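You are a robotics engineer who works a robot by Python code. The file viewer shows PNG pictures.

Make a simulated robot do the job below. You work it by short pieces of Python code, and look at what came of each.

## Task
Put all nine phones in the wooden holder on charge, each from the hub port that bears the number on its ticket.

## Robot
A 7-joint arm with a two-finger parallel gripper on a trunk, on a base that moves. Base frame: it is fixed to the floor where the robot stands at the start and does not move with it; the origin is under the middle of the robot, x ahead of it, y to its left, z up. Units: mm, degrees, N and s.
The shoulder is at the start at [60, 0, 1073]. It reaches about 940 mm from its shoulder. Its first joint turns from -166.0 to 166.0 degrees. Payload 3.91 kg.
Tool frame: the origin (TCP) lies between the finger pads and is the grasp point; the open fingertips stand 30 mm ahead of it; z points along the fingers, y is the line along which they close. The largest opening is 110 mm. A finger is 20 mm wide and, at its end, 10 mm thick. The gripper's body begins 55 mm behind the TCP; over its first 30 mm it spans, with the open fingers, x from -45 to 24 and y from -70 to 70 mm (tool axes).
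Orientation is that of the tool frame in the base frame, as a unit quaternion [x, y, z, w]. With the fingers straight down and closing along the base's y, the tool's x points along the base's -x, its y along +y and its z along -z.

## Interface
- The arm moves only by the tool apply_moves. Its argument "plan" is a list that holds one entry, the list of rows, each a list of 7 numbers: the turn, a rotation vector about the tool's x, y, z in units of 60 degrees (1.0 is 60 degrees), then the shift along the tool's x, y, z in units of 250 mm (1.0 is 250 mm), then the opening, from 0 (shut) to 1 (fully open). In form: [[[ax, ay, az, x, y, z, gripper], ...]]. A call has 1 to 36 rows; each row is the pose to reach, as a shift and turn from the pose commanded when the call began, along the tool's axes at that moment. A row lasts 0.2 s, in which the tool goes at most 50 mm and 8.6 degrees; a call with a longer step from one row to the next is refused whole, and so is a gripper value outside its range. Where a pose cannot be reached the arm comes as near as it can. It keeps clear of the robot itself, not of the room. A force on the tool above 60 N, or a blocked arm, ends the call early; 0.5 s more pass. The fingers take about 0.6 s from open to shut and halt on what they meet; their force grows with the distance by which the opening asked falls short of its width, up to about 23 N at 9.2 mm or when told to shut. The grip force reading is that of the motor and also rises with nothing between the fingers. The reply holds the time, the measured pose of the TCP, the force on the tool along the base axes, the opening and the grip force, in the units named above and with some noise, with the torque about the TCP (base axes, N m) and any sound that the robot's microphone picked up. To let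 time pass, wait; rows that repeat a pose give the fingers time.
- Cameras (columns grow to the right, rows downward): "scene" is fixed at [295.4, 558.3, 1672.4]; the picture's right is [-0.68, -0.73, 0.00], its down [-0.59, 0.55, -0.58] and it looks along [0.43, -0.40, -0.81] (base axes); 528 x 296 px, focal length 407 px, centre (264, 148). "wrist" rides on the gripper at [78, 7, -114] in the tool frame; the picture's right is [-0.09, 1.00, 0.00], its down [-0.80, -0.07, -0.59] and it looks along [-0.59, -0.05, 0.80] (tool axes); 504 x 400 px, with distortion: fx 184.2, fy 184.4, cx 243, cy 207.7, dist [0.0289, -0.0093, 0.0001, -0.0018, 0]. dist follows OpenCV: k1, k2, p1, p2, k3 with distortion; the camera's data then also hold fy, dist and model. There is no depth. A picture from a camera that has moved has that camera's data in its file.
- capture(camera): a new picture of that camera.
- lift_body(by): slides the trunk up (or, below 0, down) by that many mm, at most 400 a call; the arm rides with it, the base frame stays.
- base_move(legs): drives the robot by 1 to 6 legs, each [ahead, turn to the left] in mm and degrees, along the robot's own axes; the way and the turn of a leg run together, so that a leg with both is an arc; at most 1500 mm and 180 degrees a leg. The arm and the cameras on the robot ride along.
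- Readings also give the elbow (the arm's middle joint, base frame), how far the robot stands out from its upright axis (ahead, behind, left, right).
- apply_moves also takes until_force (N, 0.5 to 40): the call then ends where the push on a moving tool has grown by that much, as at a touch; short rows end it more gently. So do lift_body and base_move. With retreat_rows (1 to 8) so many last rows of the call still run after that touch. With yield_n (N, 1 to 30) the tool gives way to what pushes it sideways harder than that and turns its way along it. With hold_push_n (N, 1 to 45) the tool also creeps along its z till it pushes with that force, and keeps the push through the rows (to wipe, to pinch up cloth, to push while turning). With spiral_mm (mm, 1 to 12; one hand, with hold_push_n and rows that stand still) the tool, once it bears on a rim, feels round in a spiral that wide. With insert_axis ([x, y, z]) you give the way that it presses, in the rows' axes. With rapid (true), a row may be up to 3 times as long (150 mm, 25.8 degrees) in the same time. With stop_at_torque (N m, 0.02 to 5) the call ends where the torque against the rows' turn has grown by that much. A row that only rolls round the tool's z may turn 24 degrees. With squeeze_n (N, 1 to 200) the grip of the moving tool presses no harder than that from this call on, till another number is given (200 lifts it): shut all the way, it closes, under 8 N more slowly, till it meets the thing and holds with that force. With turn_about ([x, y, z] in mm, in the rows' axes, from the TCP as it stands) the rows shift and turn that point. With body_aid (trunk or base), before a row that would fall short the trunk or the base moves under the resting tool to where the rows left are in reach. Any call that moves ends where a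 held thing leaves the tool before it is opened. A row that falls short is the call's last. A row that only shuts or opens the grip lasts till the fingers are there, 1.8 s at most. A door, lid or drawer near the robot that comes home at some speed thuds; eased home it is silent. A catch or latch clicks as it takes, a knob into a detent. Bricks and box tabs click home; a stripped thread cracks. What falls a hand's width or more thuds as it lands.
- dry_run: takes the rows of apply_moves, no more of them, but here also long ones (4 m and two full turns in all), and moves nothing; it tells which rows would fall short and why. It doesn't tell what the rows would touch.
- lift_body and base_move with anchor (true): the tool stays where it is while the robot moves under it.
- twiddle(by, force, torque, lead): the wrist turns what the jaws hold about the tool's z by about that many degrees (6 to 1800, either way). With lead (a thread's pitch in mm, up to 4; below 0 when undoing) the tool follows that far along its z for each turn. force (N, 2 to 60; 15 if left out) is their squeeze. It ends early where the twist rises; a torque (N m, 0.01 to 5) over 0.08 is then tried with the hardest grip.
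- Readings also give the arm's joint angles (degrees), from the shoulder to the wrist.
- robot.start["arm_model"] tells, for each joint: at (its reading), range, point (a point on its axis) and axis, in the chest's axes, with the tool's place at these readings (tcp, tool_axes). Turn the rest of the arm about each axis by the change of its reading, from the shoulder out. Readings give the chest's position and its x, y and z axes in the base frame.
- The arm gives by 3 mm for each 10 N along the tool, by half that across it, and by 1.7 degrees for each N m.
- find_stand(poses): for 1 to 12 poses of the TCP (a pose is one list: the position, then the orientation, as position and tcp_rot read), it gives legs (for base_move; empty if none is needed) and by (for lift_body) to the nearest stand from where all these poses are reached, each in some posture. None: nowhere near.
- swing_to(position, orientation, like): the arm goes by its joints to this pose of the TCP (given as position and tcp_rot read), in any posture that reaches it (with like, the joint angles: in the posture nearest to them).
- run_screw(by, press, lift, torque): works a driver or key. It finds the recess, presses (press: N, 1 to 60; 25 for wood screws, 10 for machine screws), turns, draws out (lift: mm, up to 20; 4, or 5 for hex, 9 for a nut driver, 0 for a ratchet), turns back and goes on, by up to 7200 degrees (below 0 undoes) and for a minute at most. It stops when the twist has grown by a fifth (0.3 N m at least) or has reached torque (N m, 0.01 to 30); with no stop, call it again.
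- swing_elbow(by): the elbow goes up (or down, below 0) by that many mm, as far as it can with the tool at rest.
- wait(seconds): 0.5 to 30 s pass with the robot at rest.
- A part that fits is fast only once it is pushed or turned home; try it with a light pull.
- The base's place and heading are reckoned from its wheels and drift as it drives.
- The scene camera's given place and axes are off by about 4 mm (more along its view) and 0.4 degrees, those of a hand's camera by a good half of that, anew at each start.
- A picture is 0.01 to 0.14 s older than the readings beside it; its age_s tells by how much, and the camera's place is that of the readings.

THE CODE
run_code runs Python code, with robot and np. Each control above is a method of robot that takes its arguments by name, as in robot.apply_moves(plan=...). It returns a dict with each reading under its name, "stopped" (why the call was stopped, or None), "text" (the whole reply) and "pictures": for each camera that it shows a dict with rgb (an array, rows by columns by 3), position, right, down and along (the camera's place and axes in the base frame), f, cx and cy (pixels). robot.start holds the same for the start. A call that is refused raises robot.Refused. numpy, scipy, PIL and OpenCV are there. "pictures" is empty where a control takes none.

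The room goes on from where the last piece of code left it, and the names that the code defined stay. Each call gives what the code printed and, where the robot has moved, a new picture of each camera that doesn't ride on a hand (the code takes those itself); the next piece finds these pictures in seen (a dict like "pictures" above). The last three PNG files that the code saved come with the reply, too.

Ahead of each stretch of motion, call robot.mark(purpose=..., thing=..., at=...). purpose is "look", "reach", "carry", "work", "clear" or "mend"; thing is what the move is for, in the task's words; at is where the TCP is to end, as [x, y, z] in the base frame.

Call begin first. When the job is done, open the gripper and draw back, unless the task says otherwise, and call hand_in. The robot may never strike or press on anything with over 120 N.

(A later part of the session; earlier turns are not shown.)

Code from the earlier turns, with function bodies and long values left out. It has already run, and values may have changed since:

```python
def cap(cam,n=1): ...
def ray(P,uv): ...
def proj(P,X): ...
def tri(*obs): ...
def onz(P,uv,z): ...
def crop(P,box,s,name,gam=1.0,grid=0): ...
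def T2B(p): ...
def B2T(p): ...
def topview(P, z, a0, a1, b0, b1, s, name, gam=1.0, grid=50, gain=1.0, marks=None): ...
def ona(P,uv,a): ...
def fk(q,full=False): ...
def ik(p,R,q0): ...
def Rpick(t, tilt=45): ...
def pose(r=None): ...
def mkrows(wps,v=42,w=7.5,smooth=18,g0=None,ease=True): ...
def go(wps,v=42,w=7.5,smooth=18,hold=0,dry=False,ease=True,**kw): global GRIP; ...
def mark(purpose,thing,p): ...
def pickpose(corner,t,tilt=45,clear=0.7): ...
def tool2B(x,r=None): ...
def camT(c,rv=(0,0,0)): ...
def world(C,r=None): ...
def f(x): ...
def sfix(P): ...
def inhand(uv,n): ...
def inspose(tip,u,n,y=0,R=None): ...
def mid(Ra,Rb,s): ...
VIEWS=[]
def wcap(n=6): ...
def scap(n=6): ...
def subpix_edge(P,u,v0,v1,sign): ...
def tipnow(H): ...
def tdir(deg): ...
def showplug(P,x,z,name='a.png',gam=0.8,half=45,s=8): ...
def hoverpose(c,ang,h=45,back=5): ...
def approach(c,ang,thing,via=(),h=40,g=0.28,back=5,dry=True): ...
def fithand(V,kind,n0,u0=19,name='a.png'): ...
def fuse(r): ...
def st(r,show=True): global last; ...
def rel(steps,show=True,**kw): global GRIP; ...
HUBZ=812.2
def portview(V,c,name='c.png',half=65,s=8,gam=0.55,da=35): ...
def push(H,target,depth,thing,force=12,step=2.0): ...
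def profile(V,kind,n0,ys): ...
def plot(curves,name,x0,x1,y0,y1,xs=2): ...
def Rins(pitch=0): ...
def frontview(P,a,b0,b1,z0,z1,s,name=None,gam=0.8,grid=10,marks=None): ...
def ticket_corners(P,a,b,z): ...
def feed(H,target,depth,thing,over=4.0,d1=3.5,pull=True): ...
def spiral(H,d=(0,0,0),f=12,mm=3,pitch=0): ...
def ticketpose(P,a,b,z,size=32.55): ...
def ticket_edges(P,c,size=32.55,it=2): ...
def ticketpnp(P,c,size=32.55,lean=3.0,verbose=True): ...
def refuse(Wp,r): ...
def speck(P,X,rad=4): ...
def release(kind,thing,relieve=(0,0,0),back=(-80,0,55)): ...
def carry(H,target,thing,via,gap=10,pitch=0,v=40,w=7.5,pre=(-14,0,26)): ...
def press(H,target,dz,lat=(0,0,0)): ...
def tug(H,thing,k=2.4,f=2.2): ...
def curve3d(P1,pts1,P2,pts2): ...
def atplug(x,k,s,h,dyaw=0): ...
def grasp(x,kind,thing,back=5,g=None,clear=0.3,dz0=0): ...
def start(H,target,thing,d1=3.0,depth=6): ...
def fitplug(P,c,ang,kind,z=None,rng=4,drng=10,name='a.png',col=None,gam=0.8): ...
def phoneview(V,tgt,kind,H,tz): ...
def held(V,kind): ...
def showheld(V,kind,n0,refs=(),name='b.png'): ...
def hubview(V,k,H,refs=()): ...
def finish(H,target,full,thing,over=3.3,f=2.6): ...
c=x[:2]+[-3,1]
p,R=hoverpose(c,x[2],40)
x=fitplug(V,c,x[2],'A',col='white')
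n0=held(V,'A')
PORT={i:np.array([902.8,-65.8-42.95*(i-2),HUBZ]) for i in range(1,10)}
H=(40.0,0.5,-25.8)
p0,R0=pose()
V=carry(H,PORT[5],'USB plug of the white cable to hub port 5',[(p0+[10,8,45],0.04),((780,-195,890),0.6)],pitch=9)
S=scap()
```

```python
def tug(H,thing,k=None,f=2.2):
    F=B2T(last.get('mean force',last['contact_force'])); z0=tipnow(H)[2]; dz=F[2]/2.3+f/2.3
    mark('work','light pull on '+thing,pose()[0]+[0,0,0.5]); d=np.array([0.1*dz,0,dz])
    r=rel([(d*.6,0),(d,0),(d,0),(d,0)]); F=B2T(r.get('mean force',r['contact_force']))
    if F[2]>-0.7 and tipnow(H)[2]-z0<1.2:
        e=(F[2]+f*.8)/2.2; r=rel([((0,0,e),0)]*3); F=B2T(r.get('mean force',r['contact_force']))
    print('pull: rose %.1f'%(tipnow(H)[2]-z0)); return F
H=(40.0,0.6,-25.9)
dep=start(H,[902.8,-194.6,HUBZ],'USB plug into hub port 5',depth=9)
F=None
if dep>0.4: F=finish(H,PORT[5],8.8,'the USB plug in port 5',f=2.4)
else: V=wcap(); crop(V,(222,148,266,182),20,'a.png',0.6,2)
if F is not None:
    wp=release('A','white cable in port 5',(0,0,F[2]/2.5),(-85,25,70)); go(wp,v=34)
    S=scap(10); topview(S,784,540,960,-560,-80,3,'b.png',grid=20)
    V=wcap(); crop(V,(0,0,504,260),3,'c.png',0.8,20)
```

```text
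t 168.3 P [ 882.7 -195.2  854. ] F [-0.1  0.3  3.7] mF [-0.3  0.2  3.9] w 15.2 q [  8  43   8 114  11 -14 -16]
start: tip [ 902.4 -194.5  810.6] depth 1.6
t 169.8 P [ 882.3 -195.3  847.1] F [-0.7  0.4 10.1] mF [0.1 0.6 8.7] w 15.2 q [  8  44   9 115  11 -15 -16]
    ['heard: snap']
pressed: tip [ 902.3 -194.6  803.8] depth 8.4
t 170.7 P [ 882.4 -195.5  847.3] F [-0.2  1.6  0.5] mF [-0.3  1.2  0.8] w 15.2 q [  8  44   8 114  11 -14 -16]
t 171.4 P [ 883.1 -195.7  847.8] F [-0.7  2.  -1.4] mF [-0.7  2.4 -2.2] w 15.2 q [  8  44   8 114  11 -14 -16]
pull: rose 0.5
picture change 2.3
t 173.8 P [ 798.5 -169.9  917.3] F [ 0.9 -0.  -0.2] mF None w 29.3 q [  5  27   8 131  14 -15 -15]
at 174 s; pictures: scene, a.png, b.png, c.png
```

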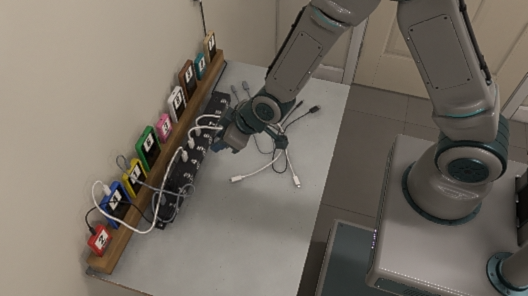

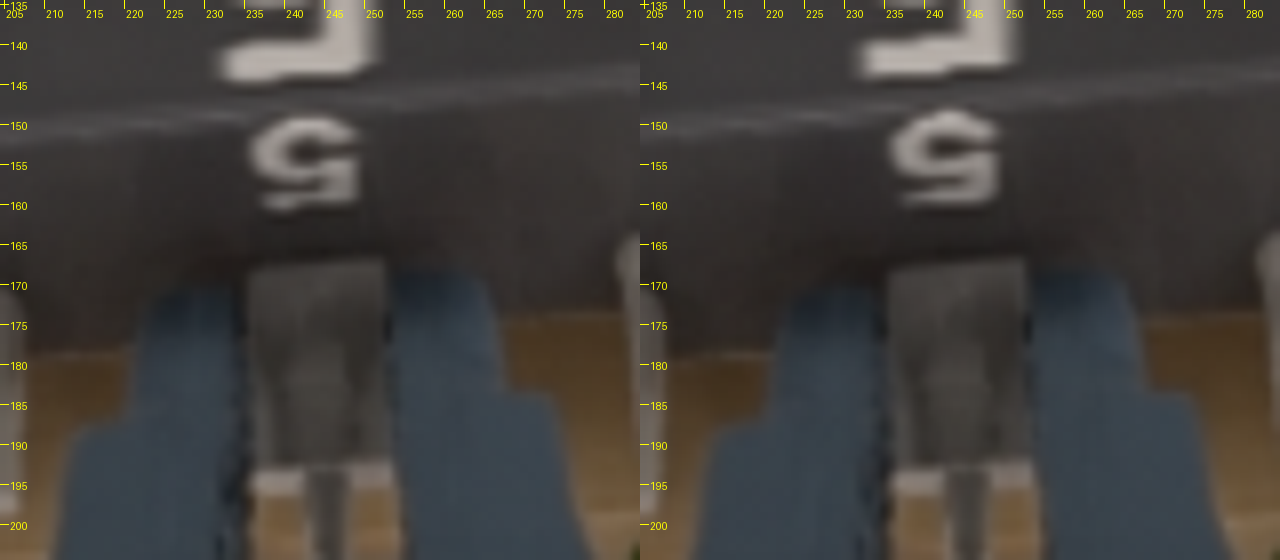

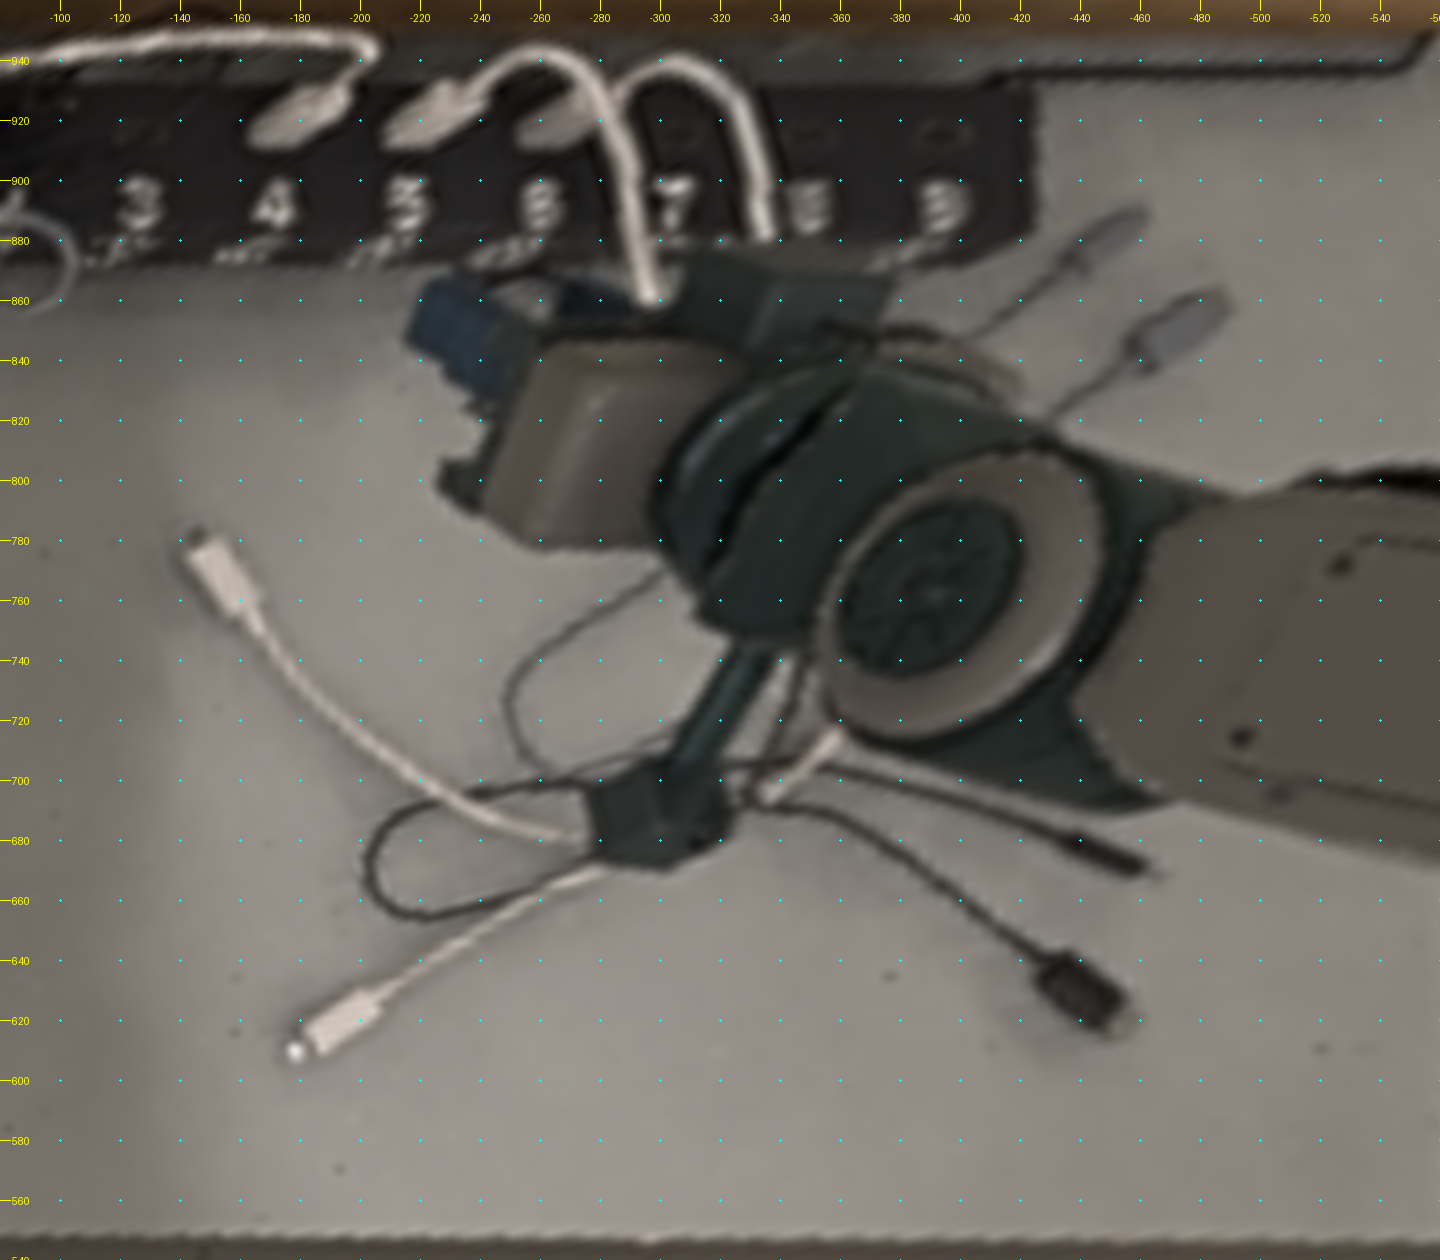

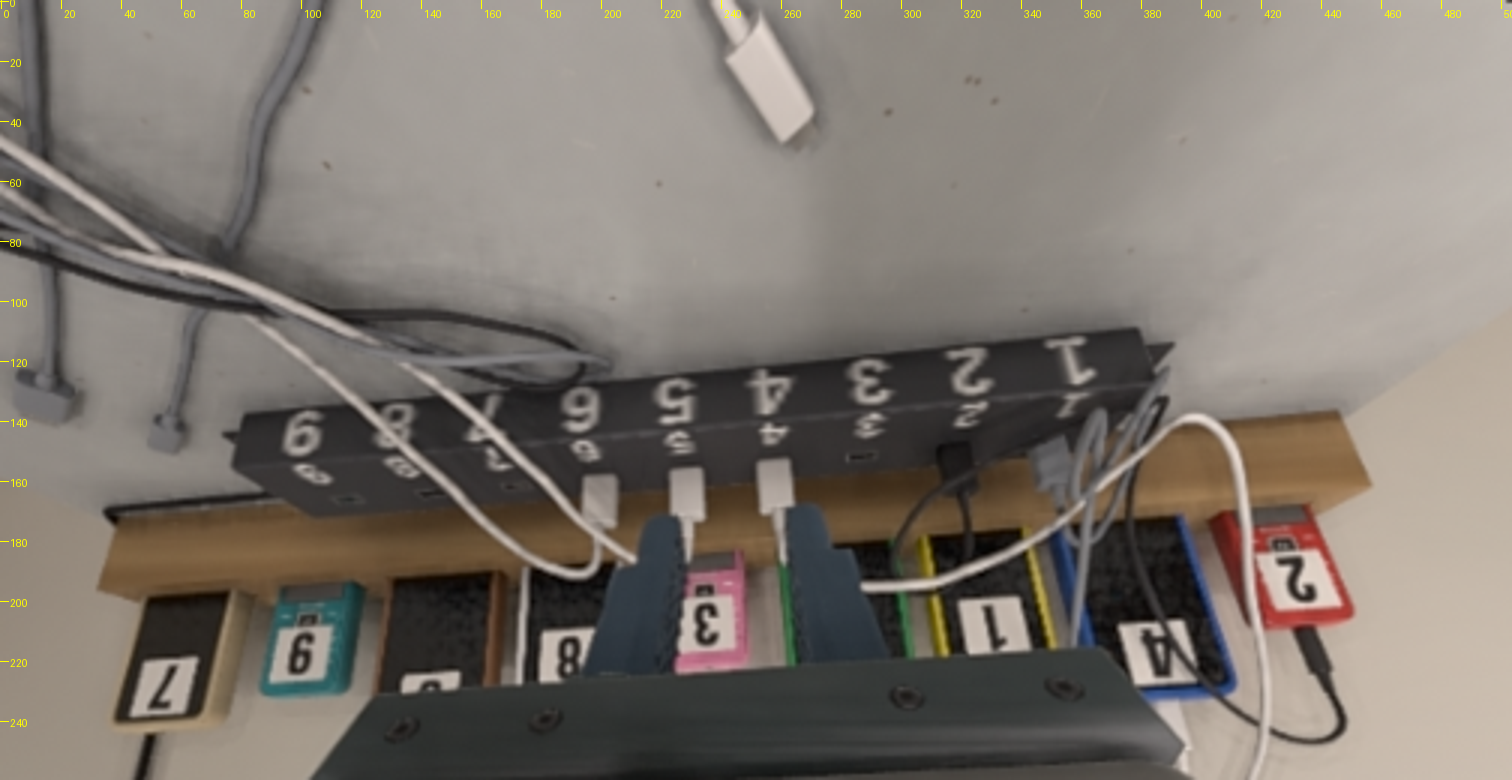

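```python
x=fitplug(S,(850,-472),-55,'A',col='grey',name='c.png')
c=x[:2]+[0,4]
p0,R0=pose(); p,R=hoverpose(c,x[2],40)
V=approach(c,x[2],'USB plug of the second grey cable',via=[(np.array([790,-330,945.]),mid(R0,R,.55),0.3)])
x=fitplug(V,c,x[2],'A',col='grey',rng=6)
crop(V,(0,0,504,260),3,'b.png',0.9,20); print('elbow',B2T(last['elbow']))
```

```text
fit a,b,ang,w,l [ 847.5 -470.7  -58.7   14.6   24.2] score 1.90
21 every row is in reach
t 178.5 P [ 836.3 -452.2  849.4] F [-0.5 -0.2 -0.4] mF None w 32.1 q [-23  65 -54 109 -46 -11 -71]
fit a,b,ang,w,l [ 846.8 -466.   -55.6   14.7   24.2] score 2.49
elbow [ 646.4  -76.9 1212.6]
at 178 s; pictures: scene, c.png, a.png, b.png
```

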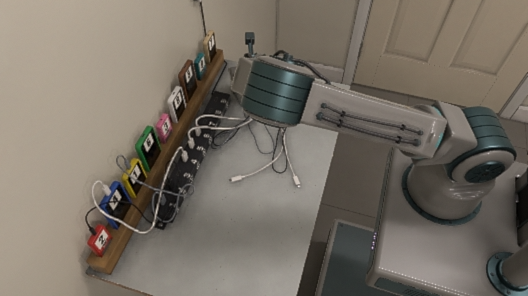

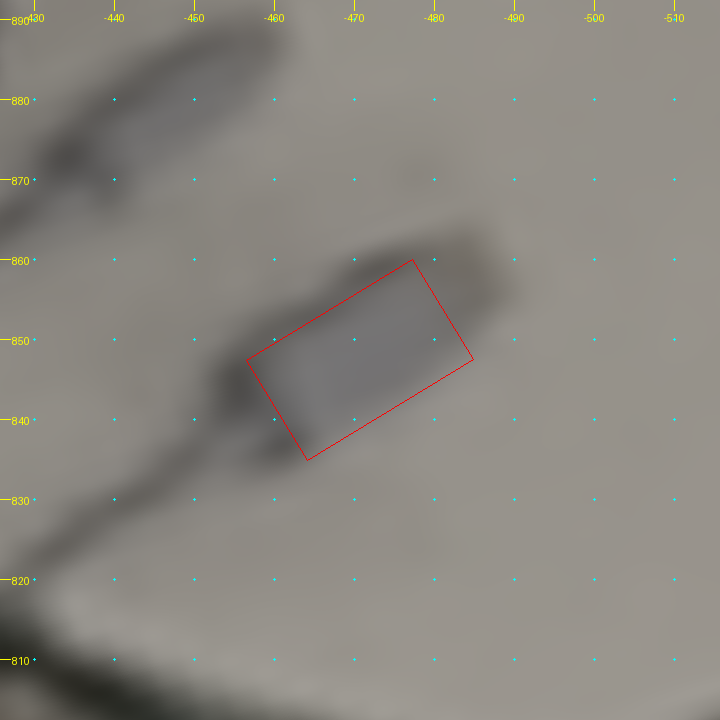

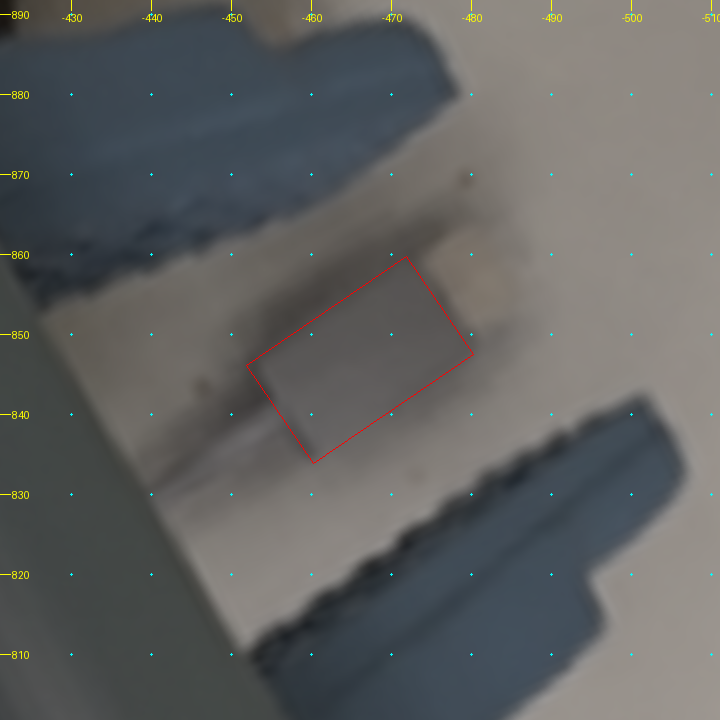

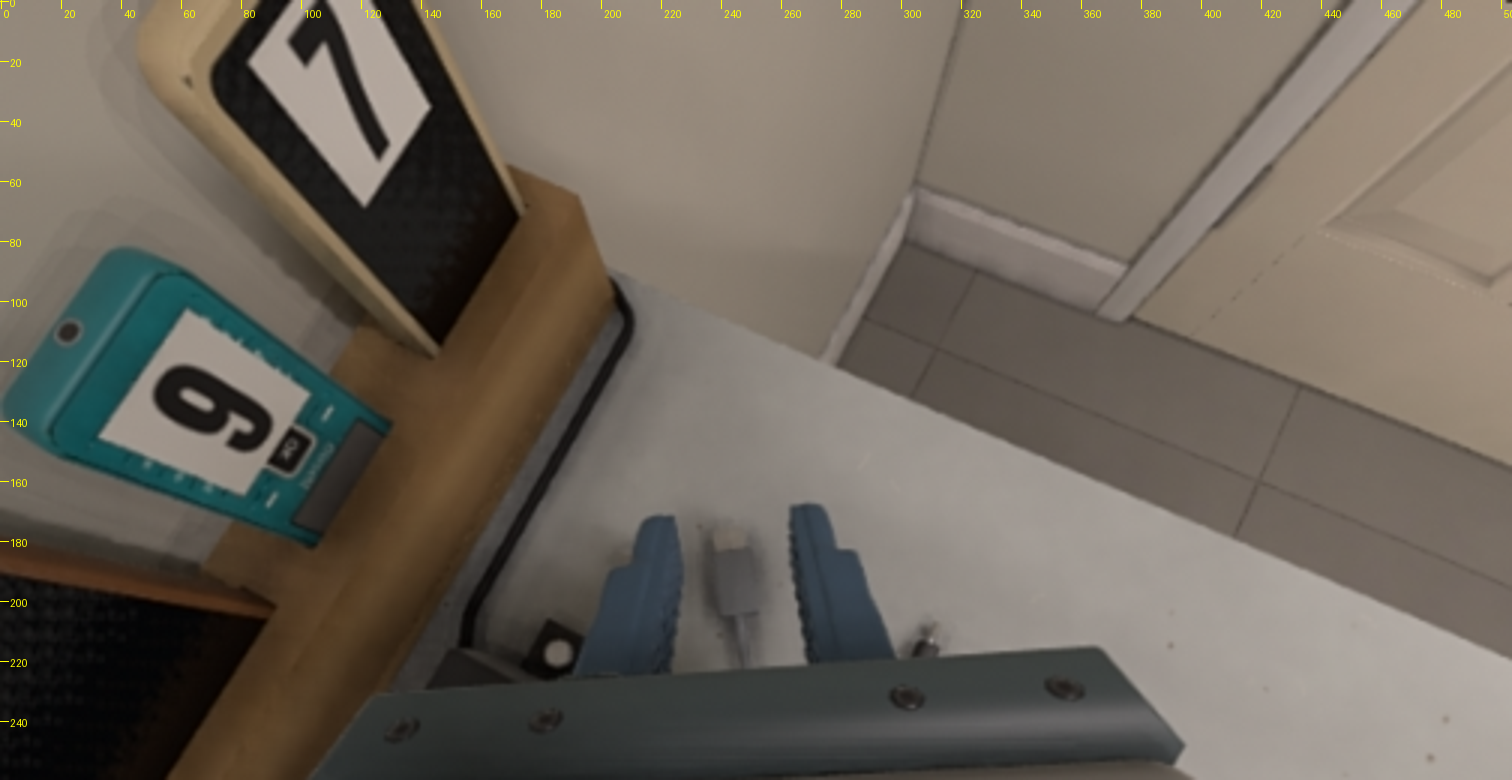

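```python
V=grasp(x,'A','USB plug of the second grey cable',back=5.8)
n0=held(V,'A'); showheld(V,'A',n0)
```

```text
t 179.2 P [ 835.9 -449.6  813.9] F [ 0.6  0.9 -0.4] mF None w 26.0 q [-24  73 -56 109 -41 -18 -72]
t 179.8 P [ 835.  -449.7  808.4] F [-1.3 -0.5 -0.1] mF None w 20.8 q [-24  74 -56 109 -40 -19 -72]
height over contact -0.5, fz -0.1, up 0.0
t 180.6 P [ 835.1 -449.6  808.4] F [ 0.1 -0.   1.1] mF [-0.   0.2  0. ] w 14.8 q [-24  74 -56 109 -40 -19 -72]
n flat -23.93
at 181 s; pictures: scene, b.png
```

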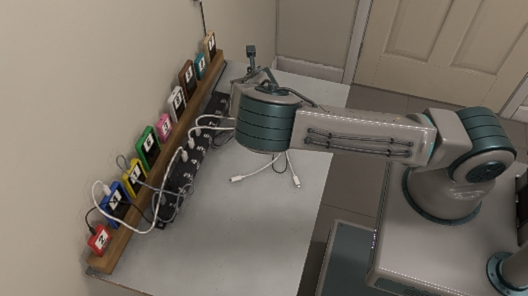

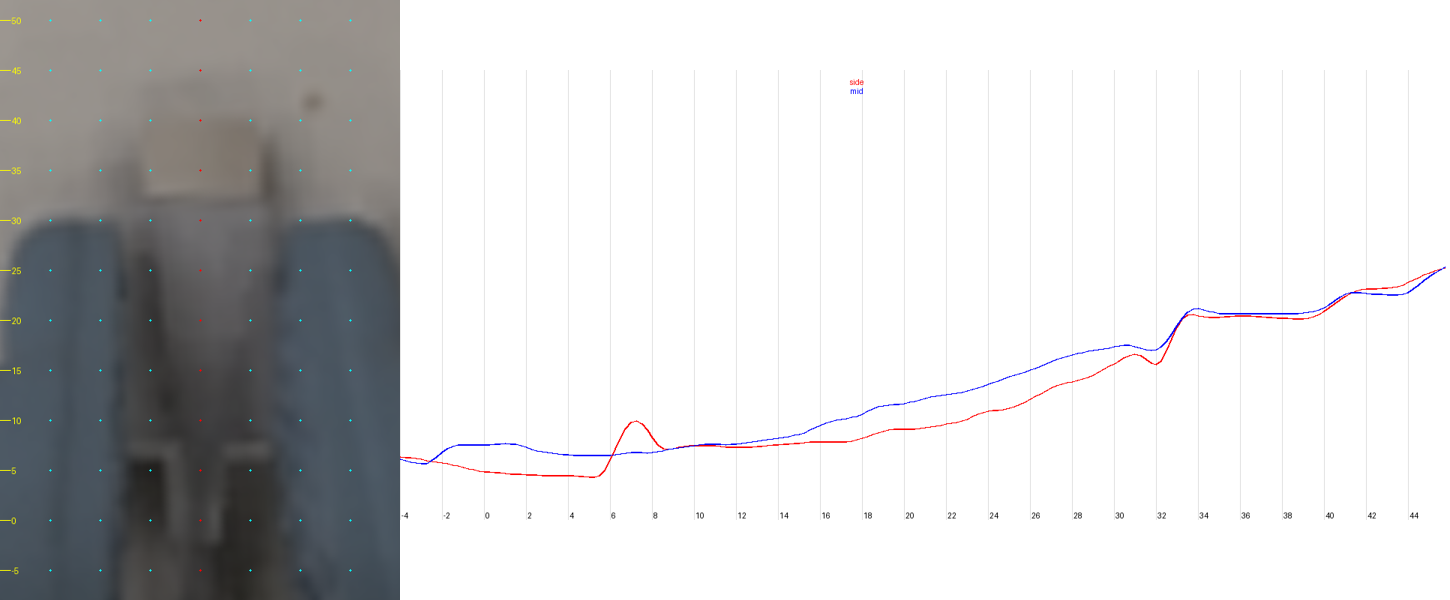

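```python
H=(40.8,0.0,-24.4)
p0,R0=pose()
V=carry(H,PORT[7],'USB plug of the grey cable to hub port 7',[(p0+[-8,0,50],0.04),((825,-410,895),0.65),((868,-345,872),1.0)],pitch=1,pre=(-1,-26,2))
crop(V,(0,0,504,260),3,'a.png',0.8,20)
hubview(V,7,H,[VIEWS[9]])
S=scap(); crop(S,(140,60,360,230),6,'c.png',0.9,20)
```

```text
23 every row is in reach
t 185.5 P [ 880.4 -278.6  864.5] F [-0.3 -1.1 -0.5] mF None w 14.8 q [ 29  45  21 117   1 -22 -22]
tip [ 904.1 -278.7  823.3]
at 186 s; pictures: scene, a.png, b.png, c.png
```

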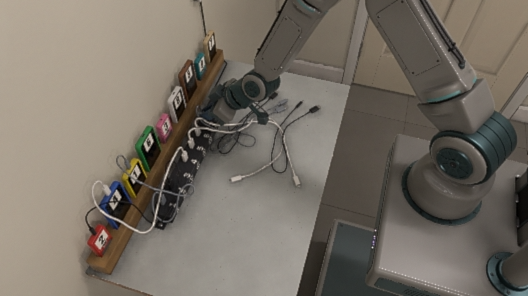

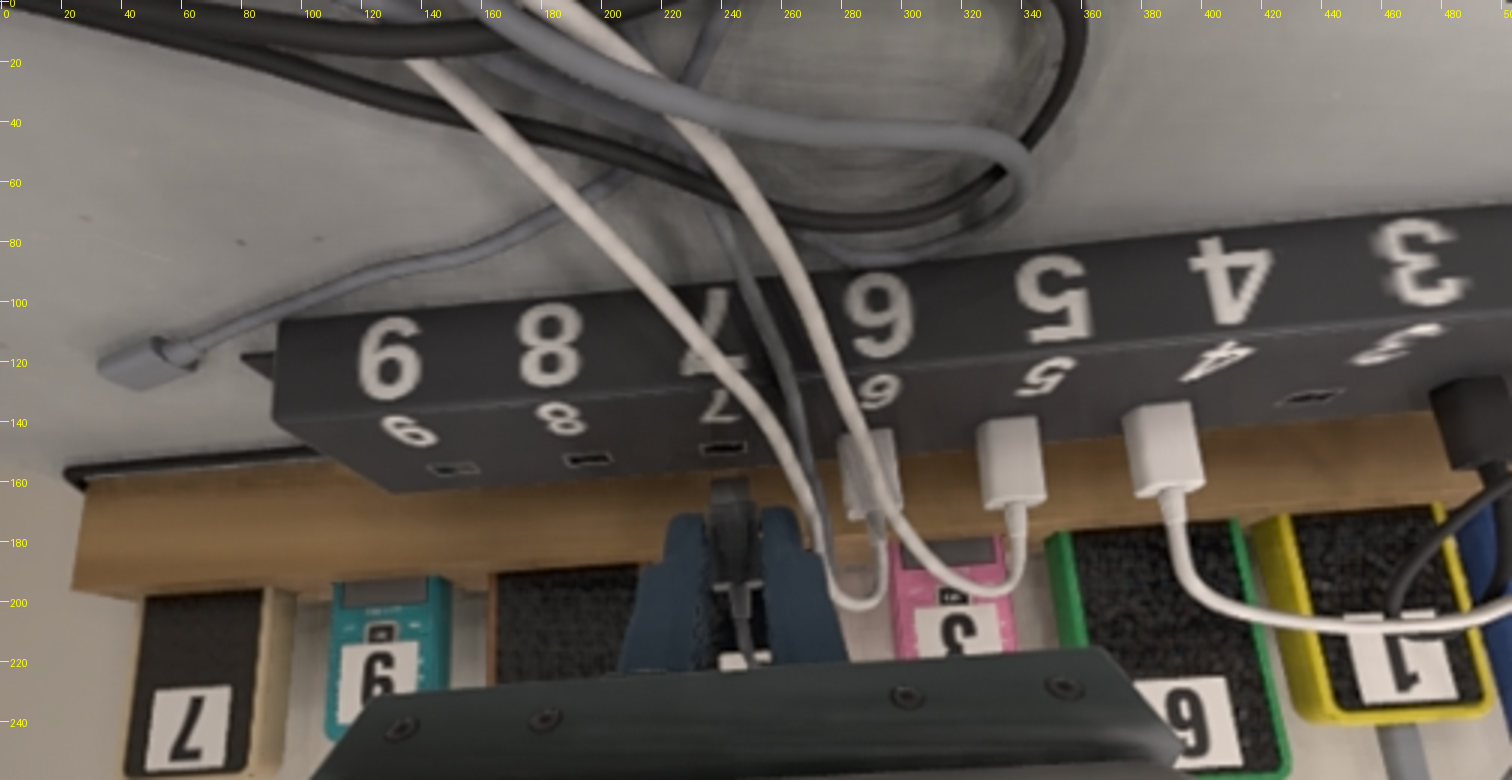

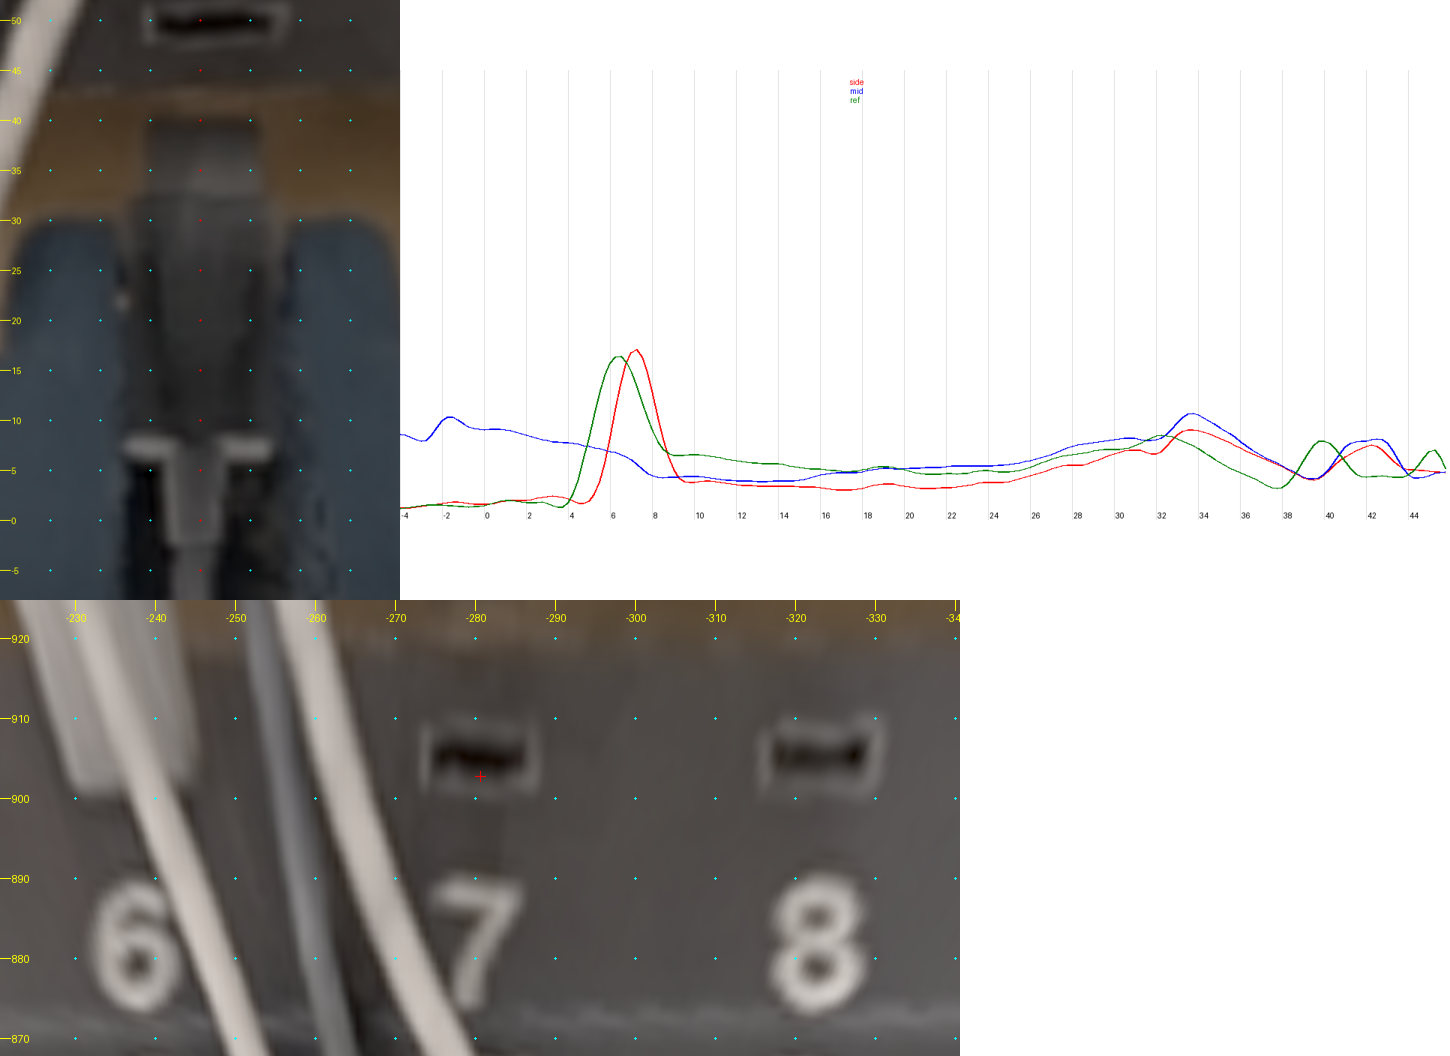

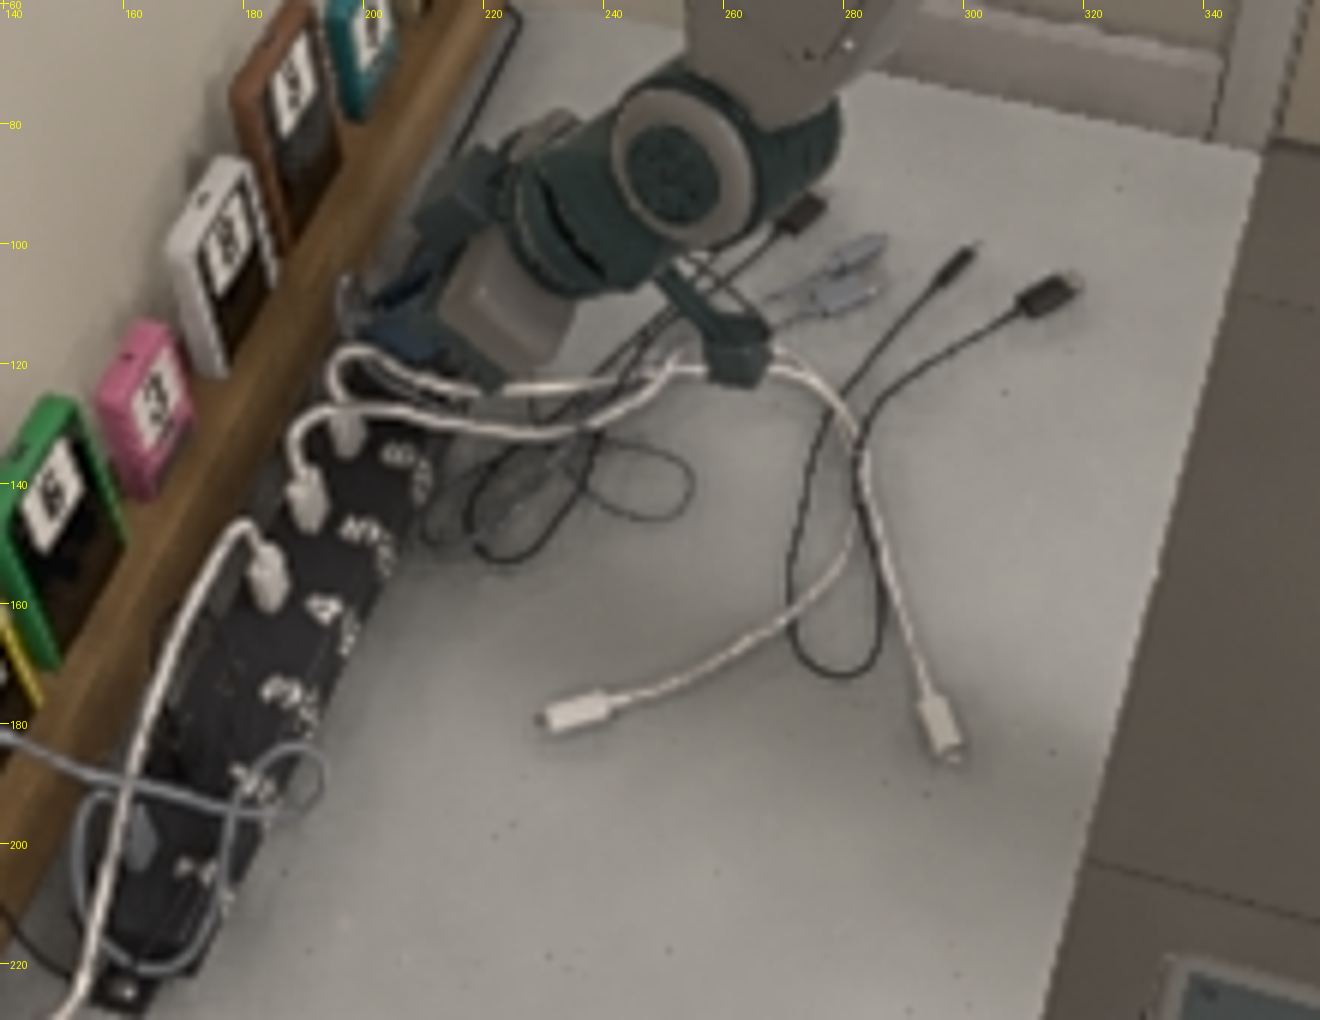

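```python
H=(40.9,-0.1,-24.5)
dep=start(H,[903.2,-280.5,HUBZ],'USB plug into hub port 7',depth=9)
F=None
if dep>0.4: F=finish(H,PORT[7],8.8,'the USB plug in port 7',f=2.4)
else: V=wcap(); crop(V,(222,148,266,182),20,'a.png',0.6,2)
if F is not None:
    wp=release('A','grey cable in port 7',(0,0,F[2]/2.5),(-80,-5,80)); go(wp,v=34)
    S=scap(10); topview(S,784,540,960,-560,-80,3,'b.png',grid=20)
    V=wcap(); crop(V,(0,0,504,260),3,'c.png',0.8,20)
```

```text
t 187.0 P [ 878.  -280.3  851.5] F [-0.8 -0.2  5.5] mF [-0.8  0.1  4.1] w 14.8 q [ 29  47  20 117   1 -24 -22]
start: tip [ 901.9 -280.7  810.3] depth 1.9
t 188.5 P [ 877.8 -281.   844. ] F [ 0.8  1.4 10.2] mF [ 1.1  0.7 10.3] w 14.8 q [ 30  48  21 117  -1 -25 -22]
    ['heard: snap']
pressed: tip [ 902.2 -280.9  803.1] depth 9.1
t 189.4 P [ 878.3 -280.4  845.1] F [0.1 0.4 0.9] mF [ 0.5 -0.   0.3] w 14.8 q [ 30  48  21 117   0 -24 -22]
t 190.1 P [ 877.6 -281.1  845.4] F [ 2.6 -0.3 -2.2] mF [ 2.   0.1 -2.5] w 14.8 q [ 30  48  21 117   0 -24 -22]
pull: rose 1.0
picture change 2.7
t 192.4 P [ 797.5 -285.9  925.6] F [ 0.7 -0.5  0.4] mF None w 28.7 q [ 40  31  28 132  -4 -22 -18]
at 192 s; pictures: scene, a.png, b.png, c.png
```

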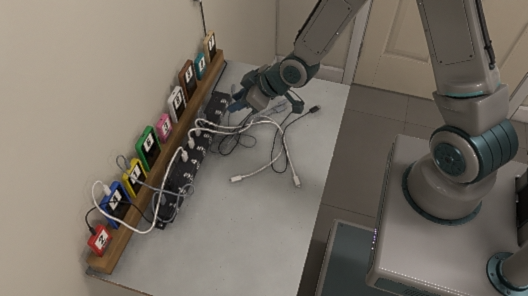

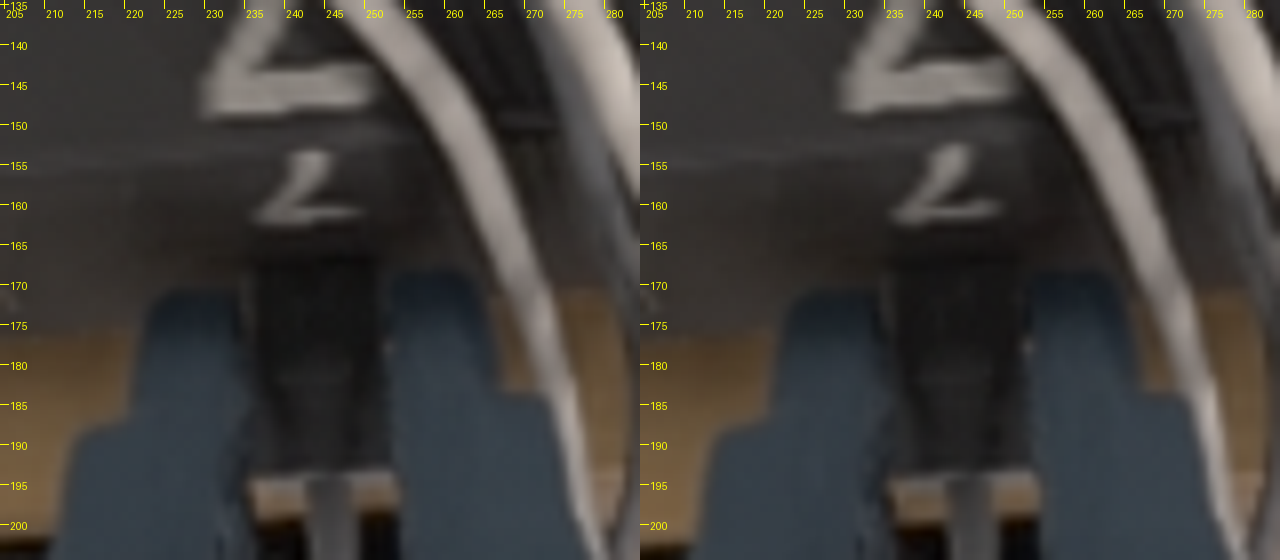

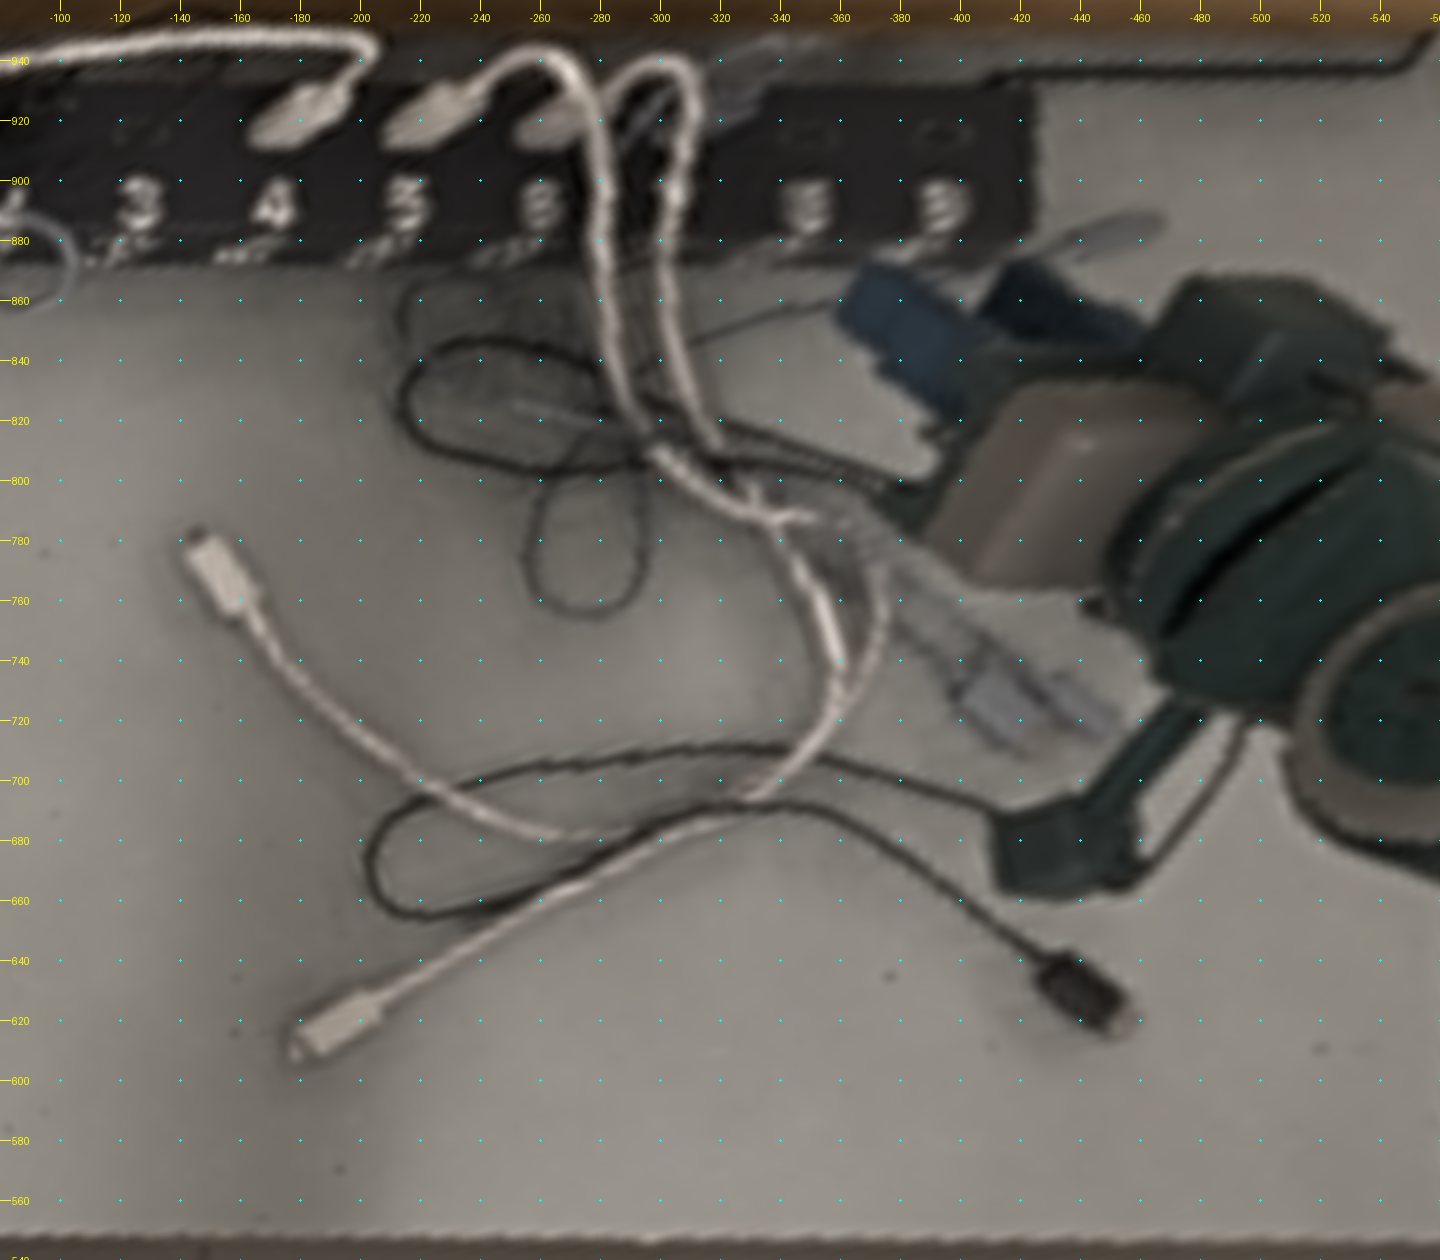

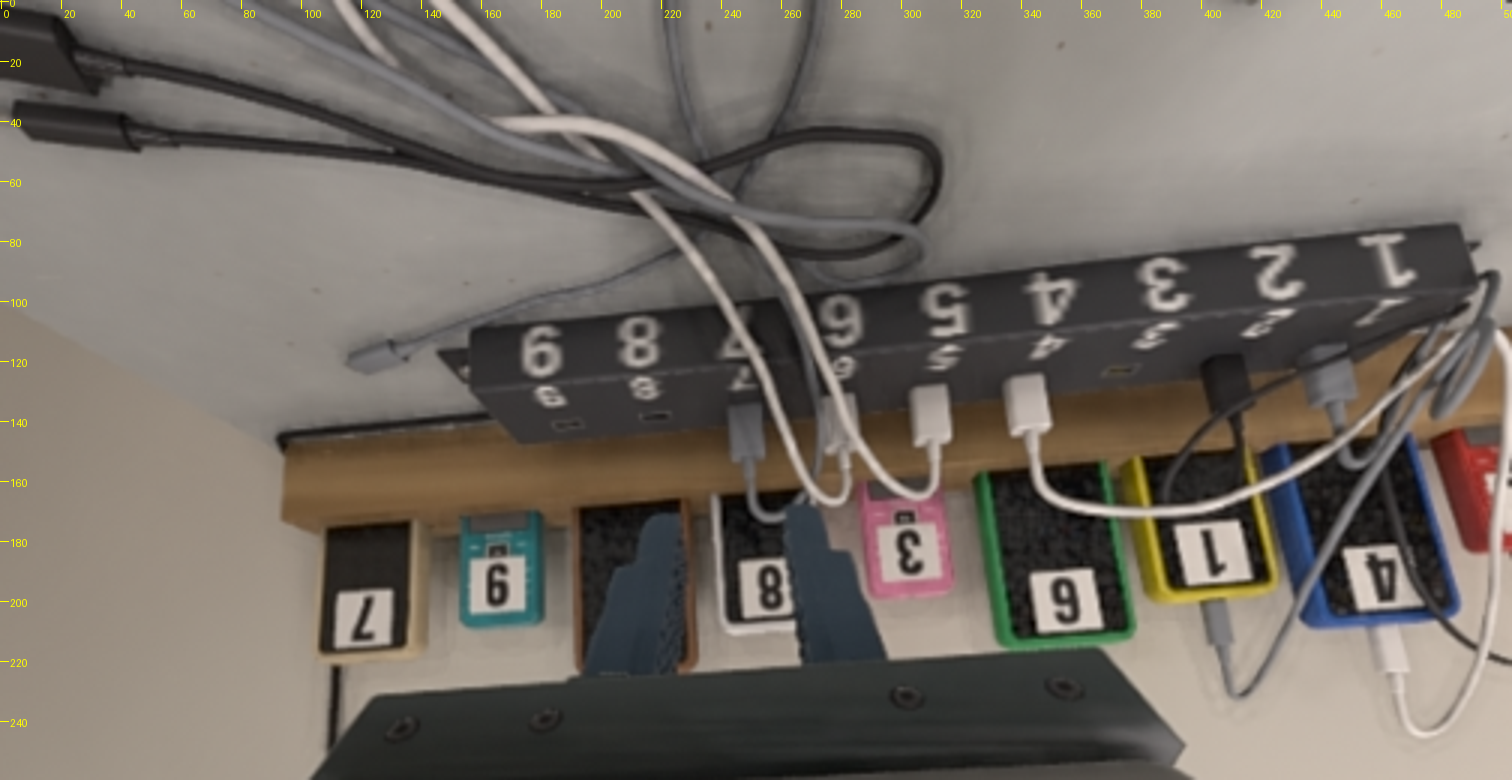

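```python
x=fitplug(S,(722,-414),-132,'A',col='grey',name=None)
c=x[:2]+[0,4]
p0,R0=pose(); p,R=hoverpose(c,x[2],40)
V=approach(c,x[2],'USB plug of the third grey cable',via=[(np.array([755,-360,920.]),mid(R0,R,.6),0.28)])
x=fitplug(V,c,x[2],'A',col='grey',rng=6)
crop(V,(100,60,400,260),5,'b.png',0.9,20); print('elbow',B2T(last['elbow']))
```

```text
fit a,b,ang,w,l [ 723.6 -411.1 -130.4   15.3   24.3] score 1.66
16 every row is in reach
t 196.0 P [ 736.7 -392.5  848.8] F [-0.1 -0.3 -0.3] mF None w 30.1 q [  4  53  -8  97 -37  61 -34]
fit a,b,ang,w,l [ 724.  -406.9 -133.9   15.4   24.1] score 2.64
elbow [ 630.4 -215.3 1273.9]
at 196 s; pictures: scene, a.png, b.png
```

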